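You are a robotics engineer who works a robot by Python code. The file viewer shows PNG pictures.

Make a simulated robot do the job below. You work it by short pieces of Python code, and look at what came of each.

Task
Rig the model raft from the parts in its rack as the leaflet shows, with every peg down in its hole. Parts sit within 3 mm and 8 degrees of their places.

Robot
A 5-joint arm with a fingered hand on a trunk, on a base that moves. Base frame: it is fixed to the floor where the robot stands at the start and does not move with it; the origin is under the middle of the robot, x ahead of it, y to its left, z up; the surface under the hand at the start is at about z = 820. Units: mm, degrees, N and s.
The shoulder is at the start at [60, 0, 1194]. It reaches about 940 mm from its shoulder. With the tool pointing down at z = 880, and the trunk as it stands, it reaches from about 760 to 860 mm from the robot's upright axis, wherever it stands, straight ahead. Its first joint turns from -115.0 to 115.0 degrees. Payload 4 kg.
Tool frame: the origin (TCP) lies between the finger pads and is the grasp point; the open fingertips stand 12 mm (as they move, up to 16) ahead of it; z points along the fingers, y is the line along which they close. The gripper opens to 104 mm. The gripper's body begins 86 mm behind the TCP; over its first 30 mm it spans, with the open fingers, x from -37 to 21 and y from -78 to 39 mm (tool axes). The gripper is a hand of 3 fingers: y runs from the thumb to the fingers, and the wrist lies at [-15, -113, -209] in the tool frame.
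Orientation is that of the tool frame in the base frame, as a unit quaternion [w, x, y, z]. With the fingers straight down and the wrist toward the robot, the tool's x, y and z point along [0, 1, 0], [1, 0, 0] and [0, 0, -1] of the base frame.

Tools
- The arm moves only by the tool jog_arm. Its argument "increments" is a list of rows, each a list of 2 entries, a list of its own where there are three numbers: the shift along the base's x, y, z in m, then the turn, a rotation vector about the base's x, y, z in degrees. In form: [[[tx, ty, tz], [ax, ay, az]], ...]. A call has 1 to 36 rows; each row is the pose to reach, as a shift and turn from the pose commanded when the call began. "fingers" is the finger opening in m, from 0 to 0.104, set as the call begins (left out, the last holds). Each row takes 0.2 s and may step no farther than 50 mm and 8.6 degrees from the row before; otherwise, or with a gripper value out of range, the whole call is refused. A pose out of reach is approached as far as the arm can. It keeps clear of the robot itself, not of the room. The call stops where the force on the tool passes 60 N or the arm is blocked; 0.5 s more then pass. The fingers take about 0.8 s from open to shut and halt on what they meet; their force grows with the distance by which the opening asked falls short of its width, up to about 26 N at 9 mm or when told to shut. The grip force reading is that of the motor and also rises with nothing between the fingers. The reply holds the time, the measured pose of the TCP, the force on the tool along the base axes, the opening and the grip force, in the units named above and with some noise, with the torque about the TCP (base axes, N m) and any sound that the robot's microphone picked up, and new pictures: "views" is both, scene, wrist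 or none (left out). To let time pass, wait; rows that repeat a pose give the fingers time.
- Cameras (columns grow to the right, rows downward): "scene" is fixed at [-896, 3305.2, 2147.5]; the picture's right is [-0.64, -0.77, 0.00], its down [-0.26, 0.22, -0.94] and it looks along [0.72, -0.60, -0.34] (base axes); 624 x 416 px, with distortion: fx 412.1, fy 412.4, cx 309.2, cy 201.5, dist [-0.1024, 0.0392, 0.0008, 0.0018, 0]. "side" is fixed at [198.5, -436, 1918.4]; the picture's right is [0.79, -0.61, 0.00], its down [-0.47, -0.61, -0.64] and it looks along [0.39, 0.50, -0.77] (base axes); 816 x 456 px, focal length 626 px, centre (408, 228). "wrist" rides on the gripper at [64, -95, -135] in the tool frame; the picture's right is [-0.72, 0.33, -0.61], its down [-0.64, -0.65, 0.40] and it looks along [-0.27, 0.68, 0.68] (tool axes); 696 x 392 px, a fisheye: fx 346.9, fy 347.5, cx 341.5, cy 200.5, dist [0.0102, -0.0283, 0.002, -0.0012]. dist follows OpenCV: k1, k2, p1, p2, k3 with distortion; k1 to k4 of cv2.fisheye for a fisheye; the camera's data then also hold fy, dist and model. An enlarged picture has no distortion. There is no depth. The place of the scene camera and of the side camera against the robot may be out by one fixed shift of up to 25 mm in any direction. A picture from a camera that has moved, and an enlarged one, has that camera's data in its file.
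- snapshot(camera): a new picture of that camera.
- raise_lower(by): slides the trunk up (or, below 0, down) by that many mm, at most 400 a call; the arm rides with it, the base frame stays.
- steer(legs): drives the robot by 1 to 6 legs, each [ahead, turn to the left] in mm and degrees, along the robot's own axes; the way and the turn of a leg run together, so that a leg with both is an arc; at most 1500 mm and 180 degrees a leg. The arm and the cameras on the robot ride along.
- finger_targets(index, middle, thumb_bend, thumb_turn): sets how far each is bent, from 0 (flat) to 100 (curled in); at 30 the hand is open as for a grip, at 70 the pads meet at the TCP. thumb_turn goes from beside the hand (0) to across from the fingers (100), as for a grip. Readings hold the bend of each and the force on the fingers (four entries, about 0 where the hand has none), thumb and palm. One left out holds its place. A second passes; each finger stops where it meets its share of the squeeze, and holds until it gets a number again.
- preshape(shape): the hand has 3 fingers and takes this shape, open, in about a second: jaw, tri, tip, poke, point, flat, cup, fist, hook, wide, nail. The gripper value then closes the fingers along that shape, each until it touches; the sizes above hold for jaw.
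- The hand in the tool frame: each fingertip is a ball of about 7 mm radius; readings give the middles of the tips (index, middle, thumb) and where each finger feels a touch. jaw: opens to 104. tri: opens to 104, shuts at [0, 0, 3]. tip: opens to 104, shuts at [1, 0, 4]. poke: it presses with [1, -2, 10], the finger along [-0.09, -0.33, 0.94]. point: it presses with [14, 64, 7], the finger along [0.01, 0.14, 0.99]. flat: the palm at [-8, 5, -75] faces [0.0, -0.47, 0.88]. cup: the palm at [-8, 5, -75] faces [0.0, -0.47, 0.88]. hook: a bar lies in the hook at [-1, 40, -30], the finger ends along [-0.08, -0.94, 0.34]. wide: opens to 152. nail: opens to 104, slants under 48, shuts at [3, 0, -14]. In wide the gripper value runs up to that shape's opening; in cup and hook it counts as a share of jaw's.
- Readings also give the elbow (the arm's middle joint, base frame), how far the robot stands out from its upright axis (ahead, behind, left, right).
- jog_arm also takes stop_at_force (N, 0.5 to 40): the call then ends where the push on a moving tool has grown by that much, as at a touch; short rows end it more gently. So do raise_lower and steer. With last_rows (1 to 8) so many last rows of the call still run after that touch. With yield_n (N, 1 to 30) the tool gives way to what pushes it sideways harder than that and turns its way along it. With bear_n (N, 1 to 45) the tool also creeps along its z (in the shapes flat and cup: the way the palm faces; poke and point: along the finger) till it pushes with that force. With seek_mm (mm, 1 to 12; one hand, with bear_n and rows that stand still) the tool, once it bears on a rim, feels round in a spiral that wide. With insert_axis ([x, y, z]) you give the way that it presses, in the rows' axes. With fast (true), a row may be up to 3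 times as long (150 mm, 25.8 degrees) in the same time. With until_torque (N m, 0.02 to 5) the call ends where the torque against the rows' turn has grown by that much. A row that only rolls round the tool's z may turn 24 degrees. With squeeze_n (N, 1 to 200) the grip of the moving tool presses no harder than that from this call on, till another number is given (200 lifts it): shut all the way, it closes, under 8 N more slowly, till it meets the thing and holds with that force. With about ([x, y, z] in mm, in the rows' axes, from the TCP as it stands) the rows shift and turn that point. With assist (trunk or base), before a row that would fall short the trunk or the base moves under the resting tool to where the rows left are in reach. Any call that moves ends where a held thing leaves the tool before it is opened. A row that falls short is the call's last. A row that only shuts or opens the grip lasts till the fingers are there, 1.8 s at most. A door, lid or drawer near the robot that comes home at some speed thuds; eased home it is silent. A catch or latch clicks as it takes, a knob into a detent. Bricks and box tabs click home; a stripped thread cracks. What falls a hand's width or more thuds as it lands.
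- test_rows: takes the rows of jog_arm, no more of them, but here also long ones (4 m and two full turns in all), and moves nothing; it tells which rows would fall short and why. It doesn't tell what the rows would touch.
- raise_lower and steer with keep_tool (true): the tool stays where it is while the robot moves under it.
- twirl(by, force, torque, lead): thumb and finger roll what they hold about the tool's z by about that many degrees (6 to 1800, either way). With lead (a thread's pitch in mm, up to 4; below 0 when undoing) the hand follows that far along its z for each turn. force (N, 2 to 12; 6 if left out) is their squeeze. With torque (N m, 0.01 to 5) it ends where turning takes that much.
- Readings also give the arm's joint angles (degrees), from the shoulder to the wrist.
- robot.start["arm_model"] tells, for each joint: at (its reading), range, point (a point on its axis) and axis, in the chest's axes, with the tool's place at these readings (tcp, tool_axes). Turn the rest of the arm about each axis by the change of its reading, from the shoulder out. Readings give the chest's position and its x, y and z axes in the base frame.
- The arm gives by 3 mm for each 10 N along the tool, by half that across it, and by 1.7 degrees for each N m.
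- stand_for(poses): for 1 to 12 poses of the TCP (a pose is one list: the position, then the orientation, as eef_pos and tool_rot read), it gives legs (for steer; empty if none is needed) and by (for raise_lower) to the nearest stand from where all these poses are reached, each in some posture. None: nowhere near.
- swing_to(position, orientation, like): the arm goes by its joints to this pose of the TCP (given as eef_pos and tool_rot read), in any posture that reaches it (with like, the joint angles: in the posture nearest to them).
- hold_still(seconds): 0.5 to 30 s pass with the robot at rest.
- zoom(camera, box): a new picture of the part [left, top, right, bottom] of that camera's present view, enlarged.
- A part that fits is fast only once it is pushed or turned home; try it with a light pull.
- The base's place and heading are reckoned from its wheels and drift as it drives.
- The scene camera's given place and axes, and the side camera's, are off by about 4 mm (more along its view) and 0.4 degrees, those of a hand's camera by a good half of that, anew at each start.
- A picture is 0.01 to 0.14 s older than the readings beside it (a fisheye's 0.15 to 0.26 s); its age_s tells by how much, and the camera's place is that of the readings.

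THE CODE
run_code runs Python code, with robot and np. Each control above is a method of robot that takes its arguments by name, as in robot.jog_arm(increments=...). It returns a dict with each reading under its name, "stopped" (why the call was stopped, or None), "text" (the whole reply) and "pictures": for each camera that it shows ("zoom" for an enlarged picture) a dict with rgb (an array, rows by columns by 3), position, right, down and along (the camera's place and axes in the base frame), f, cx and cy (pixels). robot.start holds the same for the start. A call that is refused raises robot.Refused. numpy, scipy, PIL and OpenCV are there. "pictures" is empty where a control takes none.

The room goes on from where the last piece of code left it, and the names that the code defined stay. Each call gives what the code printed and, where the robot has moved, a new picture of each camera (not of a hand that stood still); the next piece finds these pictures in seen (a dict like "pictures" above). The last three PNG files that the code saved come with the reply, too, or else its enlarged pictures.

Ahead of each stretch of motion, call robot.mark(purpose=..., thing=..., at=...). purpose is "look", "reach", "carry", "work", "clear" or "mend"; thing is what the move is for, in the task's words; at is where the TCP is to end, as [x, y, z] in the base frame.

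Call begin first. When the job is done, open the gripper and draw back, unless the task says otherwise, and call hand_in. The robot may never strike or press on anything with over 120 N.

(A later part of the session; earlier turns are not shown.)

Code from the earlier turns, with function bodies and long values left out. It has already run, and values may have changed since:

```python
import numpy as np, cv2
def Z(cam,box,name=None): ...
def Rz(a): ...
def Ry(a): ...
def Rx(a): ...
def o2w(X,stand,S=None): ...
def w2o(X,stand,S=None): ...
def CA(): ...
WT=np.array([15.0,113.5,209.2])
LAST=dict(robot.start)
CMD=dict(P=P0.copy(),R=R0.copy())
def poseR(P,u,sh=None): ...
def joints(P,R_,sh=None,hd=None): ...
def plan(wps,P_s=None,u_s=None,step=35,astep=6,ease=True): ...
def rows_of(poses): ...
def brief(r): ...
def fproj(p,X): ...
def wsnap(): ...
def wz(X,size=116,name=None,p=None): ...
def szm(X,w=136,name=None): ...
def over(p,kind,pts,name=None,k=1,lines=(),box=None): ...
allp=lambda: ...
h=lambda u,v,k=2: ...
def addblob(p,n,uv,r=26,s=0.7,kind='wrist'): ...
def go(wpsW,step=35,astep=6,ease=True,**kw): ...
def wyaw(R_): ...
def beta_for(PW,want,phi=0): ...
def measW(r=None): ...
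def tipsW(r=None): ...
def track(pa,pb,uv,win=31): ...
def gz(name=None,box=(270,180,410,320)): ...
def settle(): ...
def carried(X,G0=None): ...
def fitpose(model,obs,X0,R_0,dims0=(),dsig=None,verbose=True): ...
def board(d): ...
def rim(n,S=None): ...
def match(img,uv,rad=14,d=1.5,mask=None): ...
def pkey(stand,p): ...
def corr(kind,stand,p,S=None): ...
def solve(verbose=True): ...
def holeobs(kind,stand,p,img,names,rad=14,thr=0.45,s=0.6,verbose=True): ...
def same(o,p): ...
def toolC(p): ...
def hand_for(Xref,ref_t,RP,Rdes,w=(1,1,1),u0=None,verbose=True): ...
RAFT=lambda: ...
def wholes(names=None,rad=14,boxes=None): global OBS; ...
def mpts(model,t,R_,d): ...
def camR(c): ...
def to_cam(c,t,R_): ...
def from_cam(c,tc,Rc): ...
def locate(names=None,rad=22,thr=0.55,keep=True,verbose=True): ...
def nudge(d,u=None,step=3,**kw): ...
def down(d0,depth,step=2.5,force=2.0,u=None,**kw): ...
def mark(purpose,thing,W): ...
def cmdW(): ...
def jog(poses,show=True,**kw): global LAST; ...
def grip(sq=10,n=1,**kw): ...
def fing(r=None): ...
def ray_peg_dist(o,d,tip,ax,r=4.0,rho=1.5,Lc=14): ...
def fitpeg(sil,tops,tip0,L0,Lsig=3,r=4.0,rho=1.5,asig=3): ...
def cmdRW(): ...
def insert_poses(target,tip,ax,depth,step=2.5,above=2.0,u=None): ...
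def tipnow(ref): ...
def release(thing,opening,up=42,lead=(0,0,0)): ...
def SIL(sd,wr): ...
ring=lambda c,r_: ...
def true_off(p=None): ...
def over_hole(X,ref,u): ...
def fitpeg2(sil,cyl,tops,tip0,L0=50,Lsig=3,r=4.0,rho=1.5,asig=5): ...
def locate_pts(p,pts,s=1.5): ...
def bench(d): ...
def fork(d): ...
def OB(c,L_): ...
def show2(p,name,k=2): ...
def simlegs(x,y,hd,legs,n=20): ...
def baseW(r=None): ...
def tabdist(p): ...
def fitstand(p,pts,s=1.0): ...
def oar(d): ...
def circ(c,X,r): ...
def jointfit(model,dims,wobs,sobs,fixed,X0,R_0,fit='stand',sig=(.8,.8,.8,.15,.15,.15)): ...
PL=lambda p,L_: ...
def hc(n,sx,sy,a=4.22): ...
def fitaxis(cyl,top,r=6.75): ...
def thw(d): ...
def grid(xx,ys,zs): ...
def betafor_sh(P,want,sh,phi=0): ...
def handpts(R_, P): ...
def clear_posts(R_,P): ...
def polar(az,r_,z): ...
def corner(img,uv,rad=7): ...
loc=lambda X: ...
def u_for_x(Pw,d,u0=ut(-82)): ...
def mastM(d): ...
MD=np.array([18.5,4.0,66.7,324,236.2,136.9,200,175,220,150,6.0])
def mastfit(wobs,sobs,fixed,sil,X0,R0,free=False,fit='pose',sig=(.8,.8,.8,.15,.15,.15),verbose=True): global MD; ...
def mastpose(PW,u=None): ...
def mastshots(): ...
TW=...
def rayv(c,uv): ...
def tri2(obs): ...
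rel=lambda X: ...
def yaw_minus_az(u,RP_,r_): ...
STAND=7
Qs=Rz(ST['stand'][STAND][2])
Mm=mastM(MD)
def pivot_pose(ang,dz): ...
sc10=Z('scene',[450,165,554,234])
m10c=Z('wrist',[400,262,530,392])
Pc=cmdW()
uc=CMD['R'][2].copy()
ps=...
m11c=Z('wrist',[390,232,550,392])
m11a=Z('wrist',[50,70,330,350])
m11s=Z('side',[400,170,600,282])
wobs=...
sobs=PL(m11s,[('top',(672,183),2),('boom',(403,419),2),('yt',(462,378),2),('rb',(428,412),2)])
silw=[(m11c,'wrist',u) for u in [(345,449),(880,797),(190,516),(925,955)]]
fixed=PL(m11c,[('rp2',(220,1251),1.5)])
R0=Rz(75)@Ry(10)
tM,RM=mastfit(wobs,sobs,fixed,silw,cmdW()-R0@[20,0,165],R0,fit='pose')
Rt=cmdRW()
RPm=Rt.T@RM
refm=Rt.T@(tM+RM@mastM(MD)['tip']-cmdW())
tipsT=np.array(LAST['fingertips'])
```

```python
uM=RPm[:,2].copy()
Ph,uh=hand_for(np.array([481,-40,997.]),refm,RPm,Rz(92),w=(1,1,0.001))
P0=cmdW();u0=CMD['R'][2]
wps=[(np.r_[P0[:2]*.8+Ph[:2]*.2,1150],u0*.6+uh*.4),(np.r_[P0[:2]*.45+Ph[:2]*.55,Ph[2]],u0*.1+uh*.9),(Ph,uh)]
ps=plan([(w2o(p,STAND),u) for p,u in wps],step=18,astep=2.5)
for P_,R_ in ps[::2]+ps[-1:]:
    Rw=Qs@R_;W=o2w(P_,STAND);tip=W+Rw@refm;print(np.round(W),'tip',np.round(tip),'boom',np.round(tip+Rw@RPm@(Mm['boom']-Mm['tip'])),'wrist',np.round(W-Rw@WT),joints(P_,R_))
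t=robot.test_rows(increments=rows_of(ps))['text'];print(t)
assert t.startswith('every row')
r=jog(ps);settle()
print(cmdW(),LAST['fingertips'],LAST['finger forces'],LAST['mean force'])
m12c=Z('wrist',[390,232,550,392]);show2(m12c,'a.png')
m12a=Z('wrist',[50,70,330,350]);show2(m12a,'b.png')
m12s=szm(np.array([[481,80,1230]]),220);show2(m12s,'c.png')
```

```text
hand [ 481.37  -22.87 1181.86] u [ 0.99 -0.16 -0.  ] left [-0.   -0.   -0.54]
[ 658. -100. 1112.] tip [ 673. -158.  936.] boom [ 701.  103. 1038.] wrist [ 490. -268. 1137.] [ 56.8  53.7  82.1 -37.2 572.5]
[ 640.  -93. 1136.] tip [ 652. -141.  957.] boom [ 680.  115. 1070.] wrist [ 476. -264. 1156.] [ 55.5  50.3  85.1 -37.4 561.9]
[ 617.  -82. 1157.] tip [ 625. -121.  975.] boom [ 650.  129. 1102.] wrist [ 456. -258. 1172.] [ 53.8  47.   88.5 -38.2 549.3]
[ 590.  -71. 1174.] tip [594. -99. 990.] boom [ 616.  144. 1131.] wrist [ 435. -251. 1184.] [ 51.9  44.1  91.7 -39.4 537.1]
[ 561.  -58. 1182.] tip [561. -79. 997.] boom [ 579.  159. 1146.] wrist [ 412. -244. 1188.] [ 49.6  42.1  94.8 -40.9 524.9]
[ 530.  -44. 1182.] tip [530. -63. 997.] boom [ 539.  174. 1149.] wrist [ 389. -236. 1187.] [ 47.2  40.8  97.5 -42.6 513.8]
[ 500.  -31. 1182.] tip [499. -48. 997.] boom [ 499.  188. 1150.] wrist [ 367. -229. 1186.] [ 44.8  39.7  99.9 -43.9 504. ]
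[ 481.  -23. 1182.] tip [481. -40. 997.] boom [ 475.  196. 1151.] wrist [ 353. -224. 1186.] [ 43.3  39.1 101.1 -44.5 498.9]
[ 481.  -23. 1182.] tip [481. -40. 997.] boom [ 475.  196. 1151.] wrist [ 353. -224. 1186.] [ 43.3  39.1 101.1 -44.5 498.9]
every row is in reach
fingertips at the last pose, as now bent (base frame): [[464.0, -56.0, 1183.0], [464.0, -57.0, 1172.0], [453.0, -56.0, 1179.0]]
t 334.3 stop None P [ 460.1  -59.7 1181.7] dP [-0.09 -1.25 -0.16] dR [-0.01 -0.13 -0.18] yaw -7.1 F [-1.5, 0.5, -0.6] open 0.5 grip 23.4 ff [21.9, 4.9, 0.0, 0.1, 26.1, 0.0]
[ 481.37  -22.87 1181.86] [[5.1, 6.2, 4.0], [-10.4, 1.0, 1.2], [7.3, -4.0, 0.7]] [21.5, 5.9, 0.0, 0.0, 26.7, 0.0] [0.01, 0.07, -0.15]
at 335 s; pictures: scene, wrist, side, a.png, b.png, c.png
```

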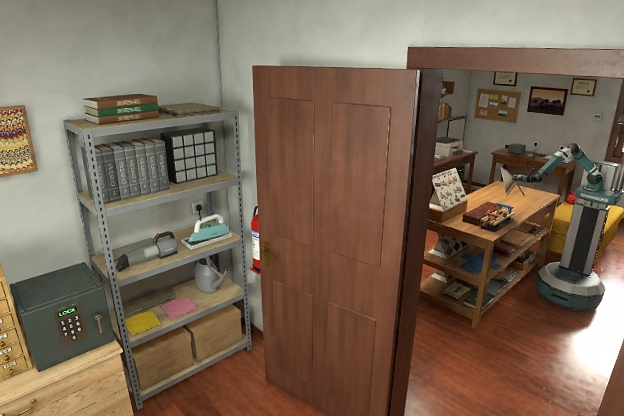

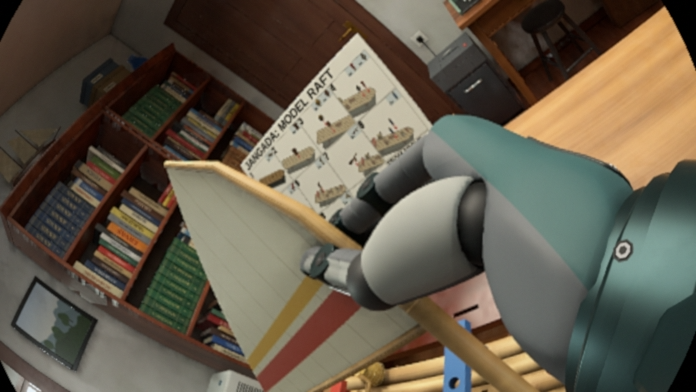

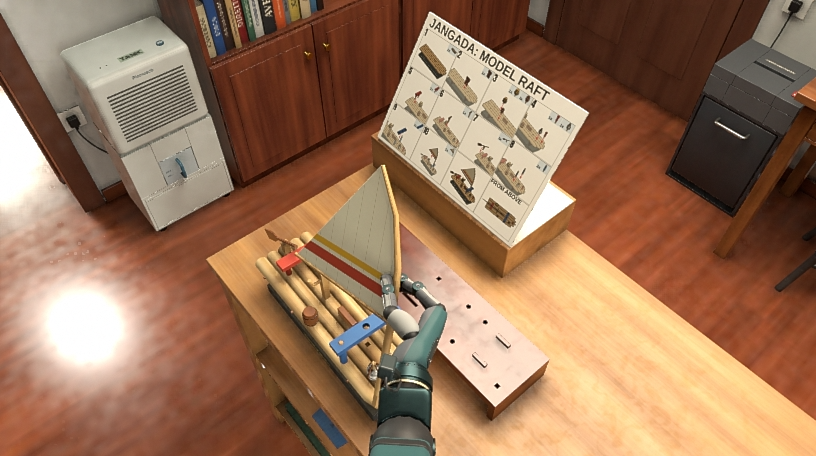

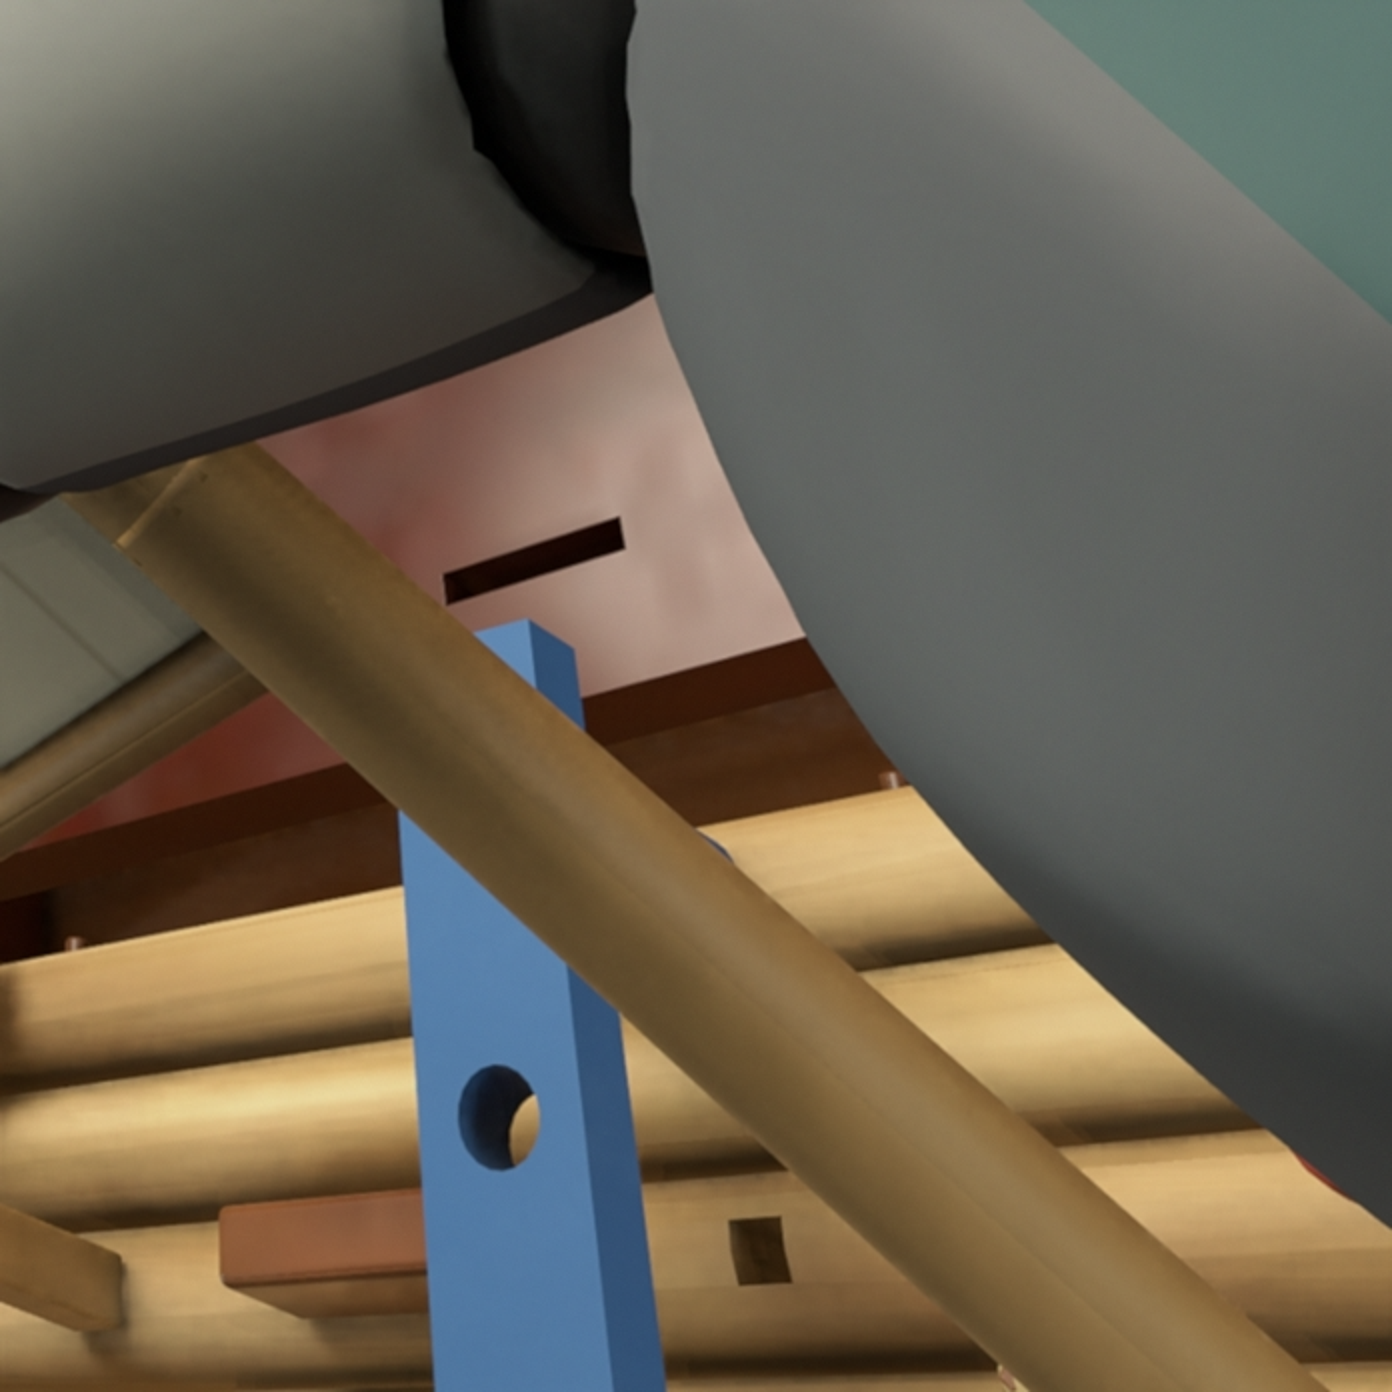

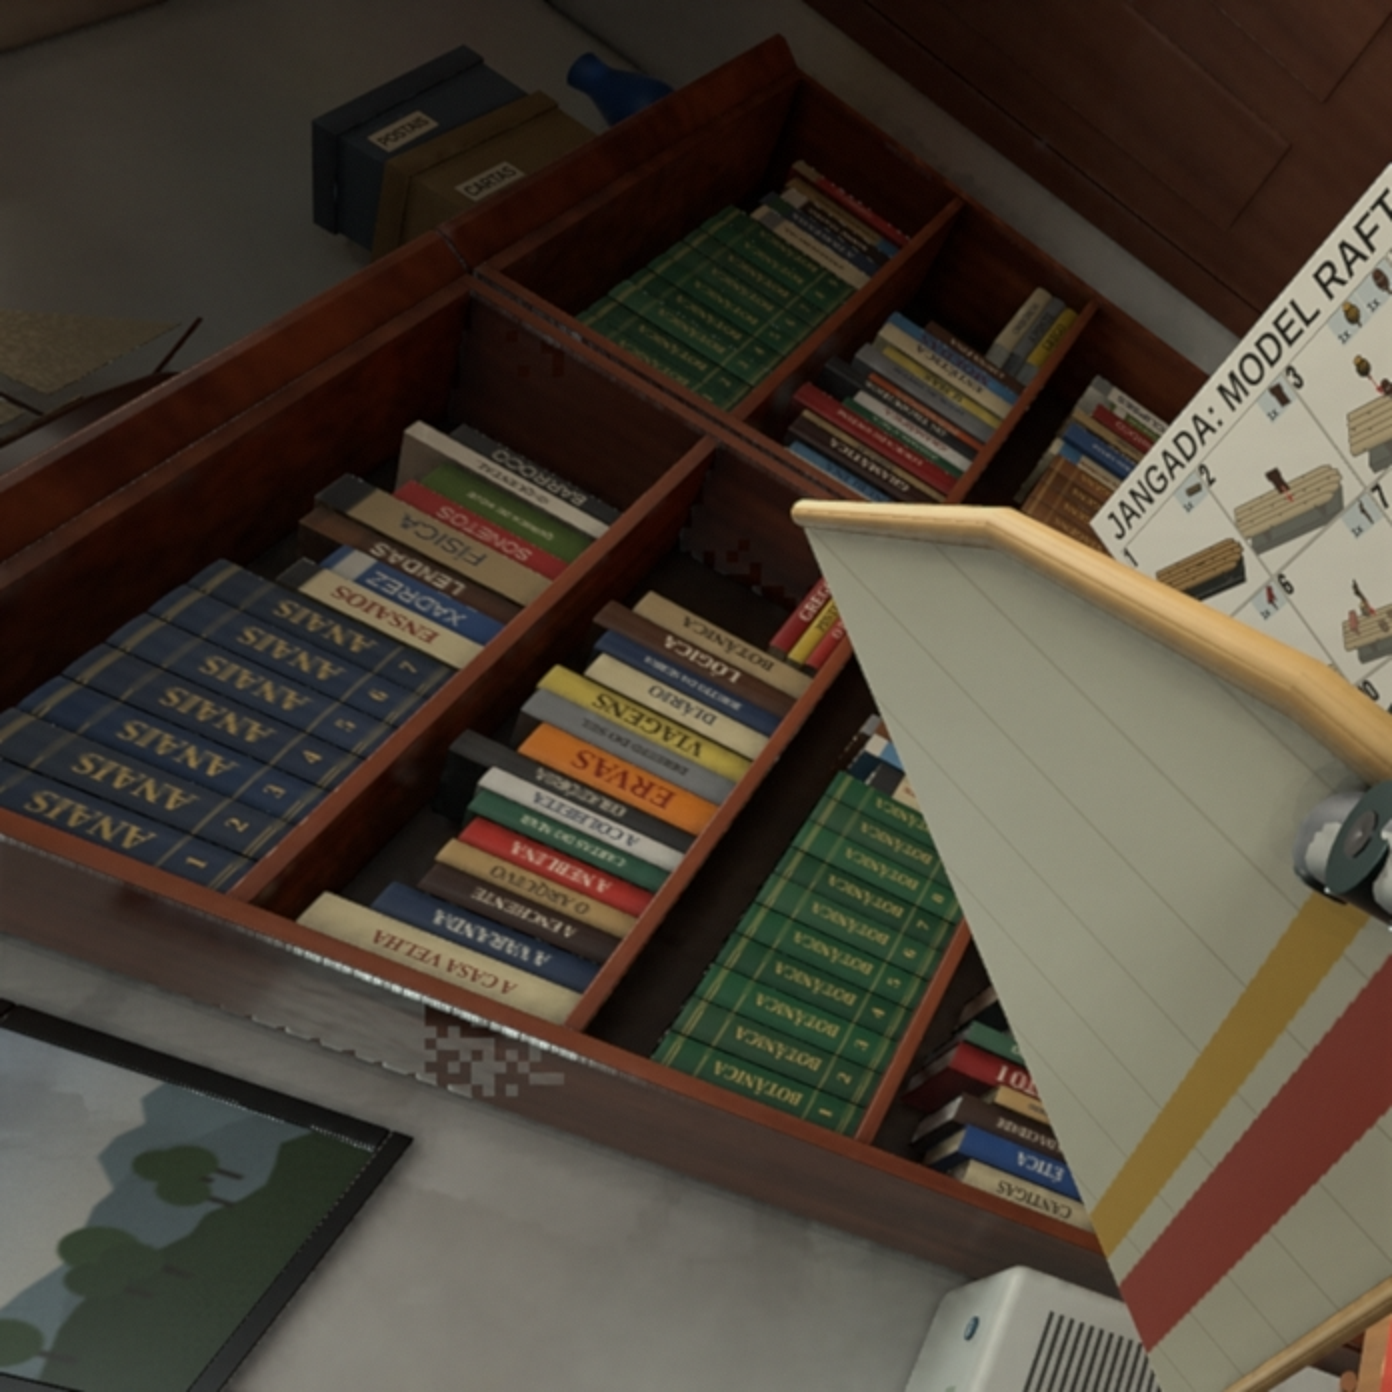

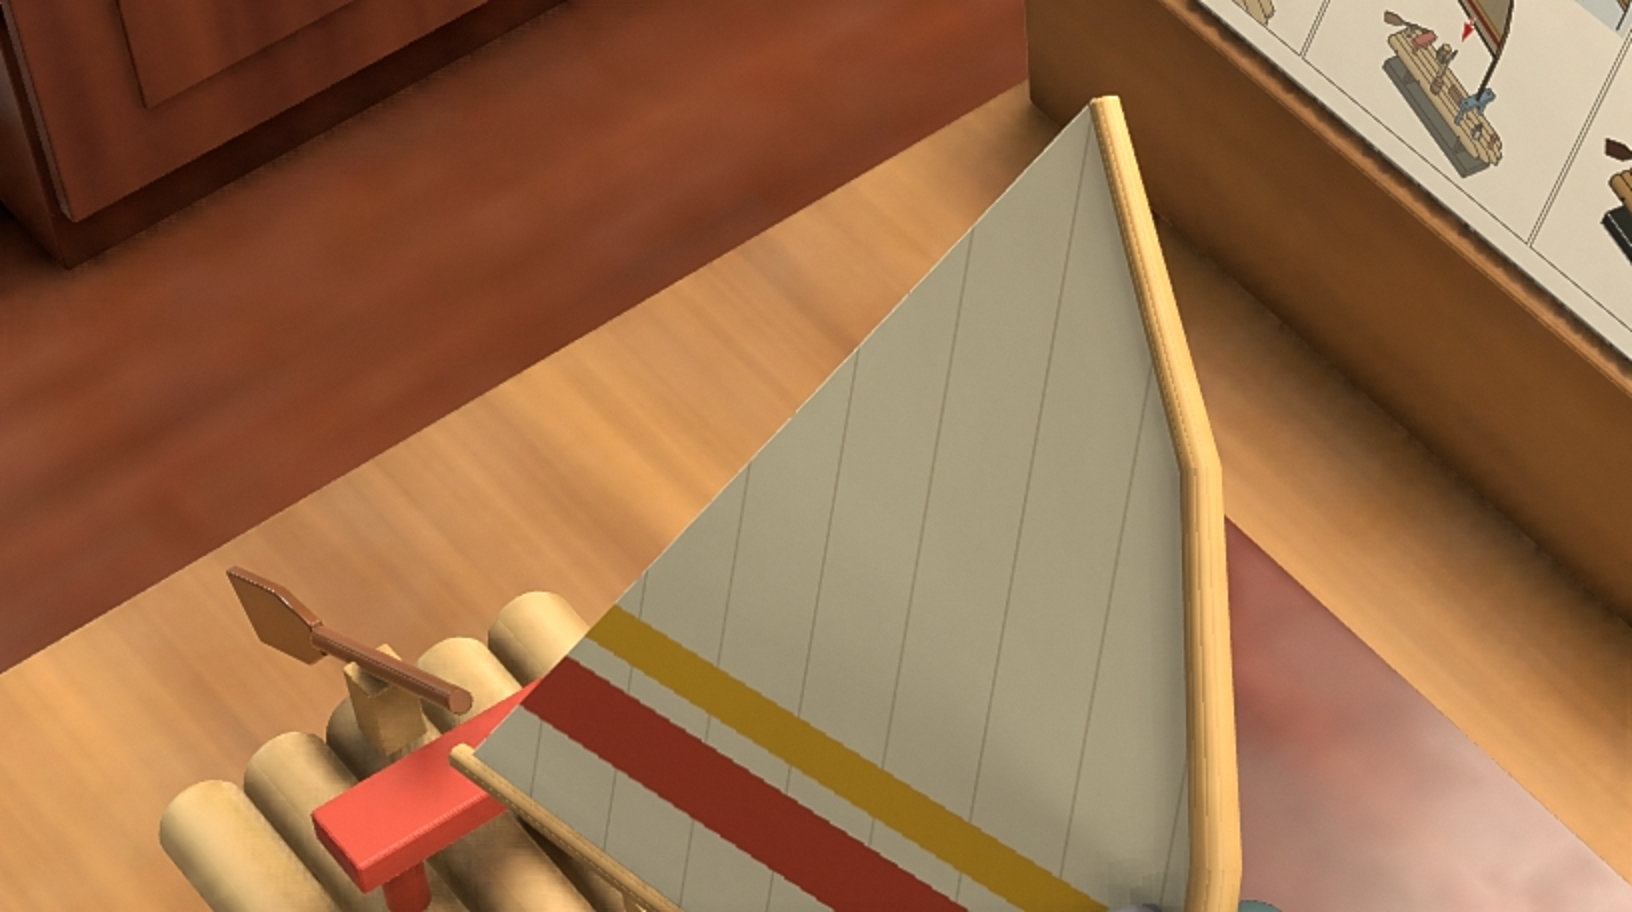

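```python
wobs=PL(m12a,[('top',(801,514),2),('yt',(1093,1217),1.5),('rb',(1147,1352),1.5)])
sobs=PL(m12s,[('top',(1104,99),2),('boom',(458,752),2),('yt',(617,603),2),('rb',(521,704),2)])
silw=[(m12c,'wrist',u) for u in [(255,441),(1340,1390),(135,562),(1040,1388)]]
fixed=PL(m12c,[(TW['thole'],(499,1117),1.5),(TW['tpm'],(528,620),1.5),(np.array([477.27,44.5,908.0]),(759,1251),1.5)])
R0=Rz(92)@Ry(20)@Rx(20)
tM,RM=mastfit(wobs,sobs,fixed,silw,cmdW()-R0@[20,0,165],R0,fit='pose')
Rt=cmdRW();RPm=Rt.T@RM;refm=Rt.T@(tM+RM@mastM(MD)['tip']-cmdW());print(RPm,refm,true_off(m12a))
tipsT=np.array(LAST['fingertips'])
print('tips in mast frame',(cmdW()+tipsT@Rt.T-tM)@RM)
print('tip',tM+RM@Mm['tip'],'boom',tM+RM@Mm['boom'])
print(LAST['text'])
hz=Z('wrist',[280,170,420,310]);show2(hz,'a.png')
hs=Z('side',[350,255,486,331]);show2(hs,'b.png')
```

```text
t [ 398.54 -102.68 1059.09] rot [ 34.65  18.89 100.36] sd [0.81 0.88 1.64 0.28 0.28 0.17] cam [-0.46  0.1  -0.39 -0.16 -0.01  0.01] stand [12.48 40.2   3.1 ] rms 0.71 max 2.2
[-0.6  0.1 -0.5 -1.  -0.   0.1 -1.1  0.1  0.1 -0.6  1.6 -0.3  2.2  0.1 -1.   0.4 -0.9 -0.  -1.  -0.2 -0.3  0.4  0.6  0.  -0.2  0.1  0.7 -0.1 -0.2  0.5]
[[-0.35  0.4   0.85]
 [-0.18 -0.92  0.36]
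 [ 0.92 -0.02  0.39]] [-148.77  -63.49  -91.47] (array([ 0.27, -1.98, -0.87]), array([-0.24, -0.97, -0.26]))
tips in mast frame [[ 21.22  -4.82 175.09]
 [ 25.03  -6.17 159.01]
 [ 19.23   5.49 172.01]]
tip [ 389.48 -109.13 1045.3 ] boom [ 427.96  166.11 1088.62]
time: 334.8
eef_pos: [459.9, -59.4, 1181.6]
tool_rot: [-0.507, 0.566, 0.427, 0.491]
contact_force: [0.7, 0.4, -0.3]
mean force: [0.01, 0.07, -0.15]
ft_torque: [0.0, 0.0, 0.0]
opening: 0.9
grasp_force: 24.1
shape: jaw
bend: [70.0, 72.0, 70.0, 100.0]
finger forces: [21.5, 5.9, 0.0, 0.0, 26.7, 0.0]
fingertips: [[5.1, 6.2, 4.0], [-10.4, 1.0, 1.2], [7.3, -4.0, 0.7]]
touch: [[5.1, 3.0, 3.0], [-8.5, -2.8, 1.2], [4.4, 0.4, 1.6]]
joint angles: [43.4, 38.9, 0.0, 101.5, 0.0, -44.8, 96.9]
elbow: [143.4, -438.5, 1433.0]
trunk travel left (down, up): [-707.0, 283.0]
robot x, y, heading: [-19.4, -673.6, 89.6]
stands out: [629.0, 286.0, 326.0, 520.0]
chest position: [-22.5, -674.0, 1194.4]
chest axes: [[0.0039, 1.0, -0.0001], [-1.0, 0.0039, 0.0001], [0.0001, 0.0001, 1.0]]
at 335 s; pictures: a.png, b.png
```

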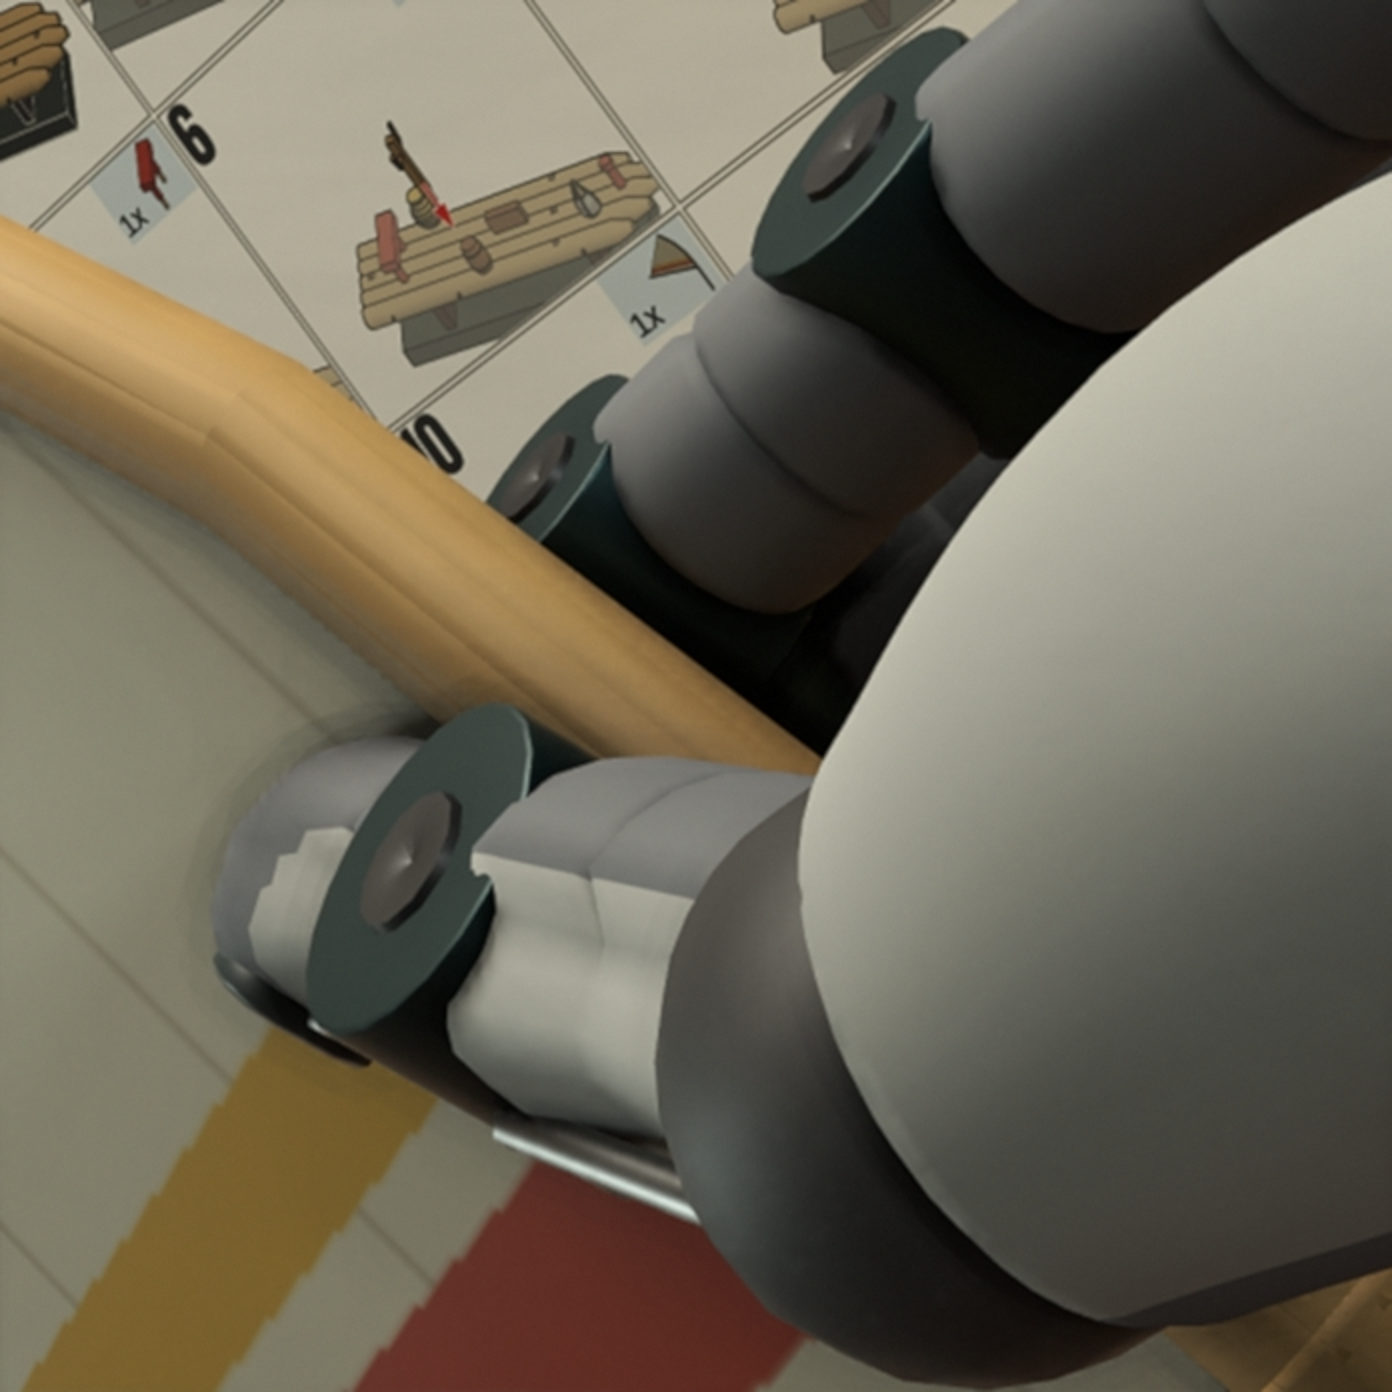

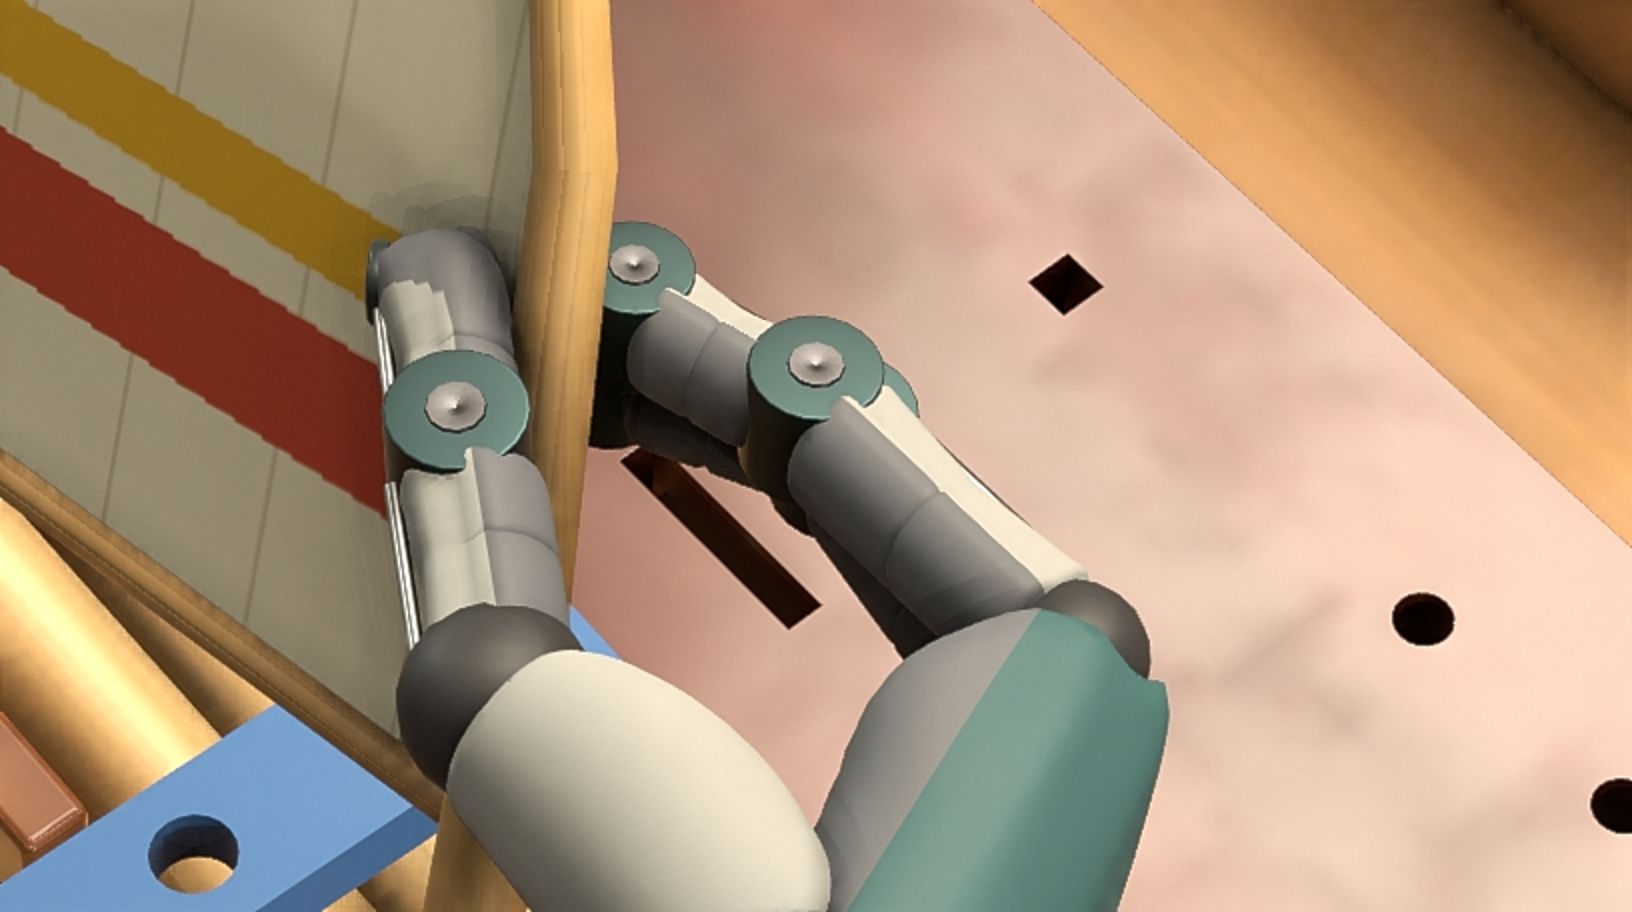

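```python
mark('mend','mast',cmdW())
r=jog([(CMD['P'].copy(),CMD['R'].copy())]*4,squeeze_n=13);settle()
print(cmdW(),LAST['fingertips'],LAST['finger forces'],LAST['mean force'],LAST['touch'])
```

```text
t 336.1 stop None P [ 460.   -59.3 1181.2] dP [-0.19 -0.85 -0.66] dR [-0.01 -0.13 -0.18] yaw -7.1 F [0.7, 0.0, -0.4] open 1.6 grip 13.1 ff [4.4, 6.2, 0.1, 0.1, 9.9, 0.0]
[ 481.37  -22.87 1181.86] [[6.1, 2.7, 2.8], [-11.2, 5.6, 3.2], [-5.9, -7.3, 2.0]] [4.5, 6.3, 0.0, 0.0, 10.2, 0.1] [0.09, -0.13, -0.49] [[6.9, 0.2, -1.0], [-12.5, 1.4, 2.8], [-5.2, -1.6, 1.9]]
at 337 s; pictures: scene, wrist, side
```

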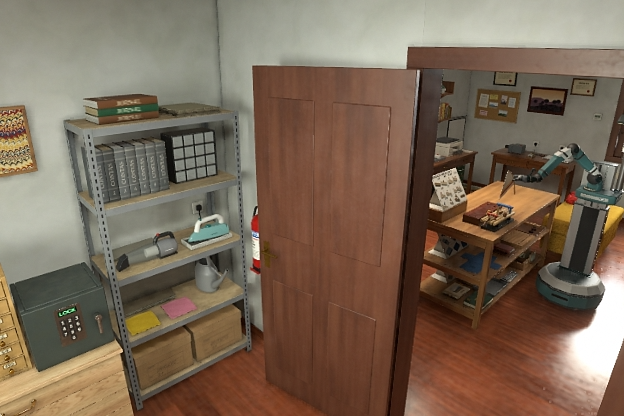

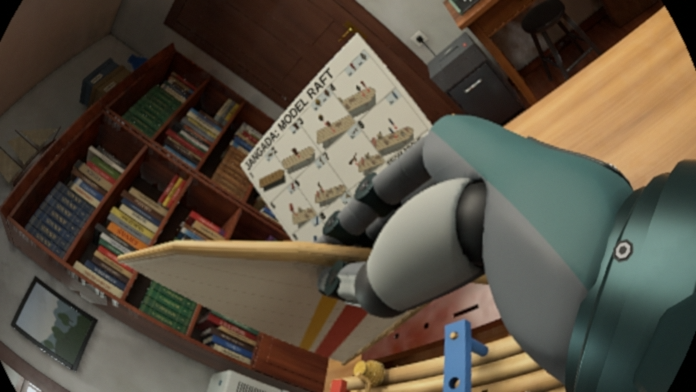

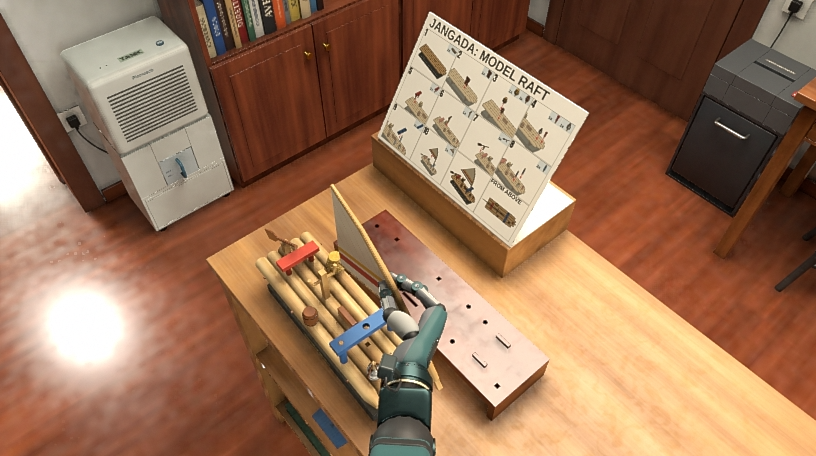

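```python
m13c=Z('wrist',[390,232,550,392]);show2(m13c,'a.png')
m13a=Z('wrist',[110,150,352,392]);show2(m13a,'b.png')
m13s=Z('side',[190,175,600,404]);show2(m13s,'c.png')
```

```text
at 337 s; pictures: a.png, b.png, c.png
```

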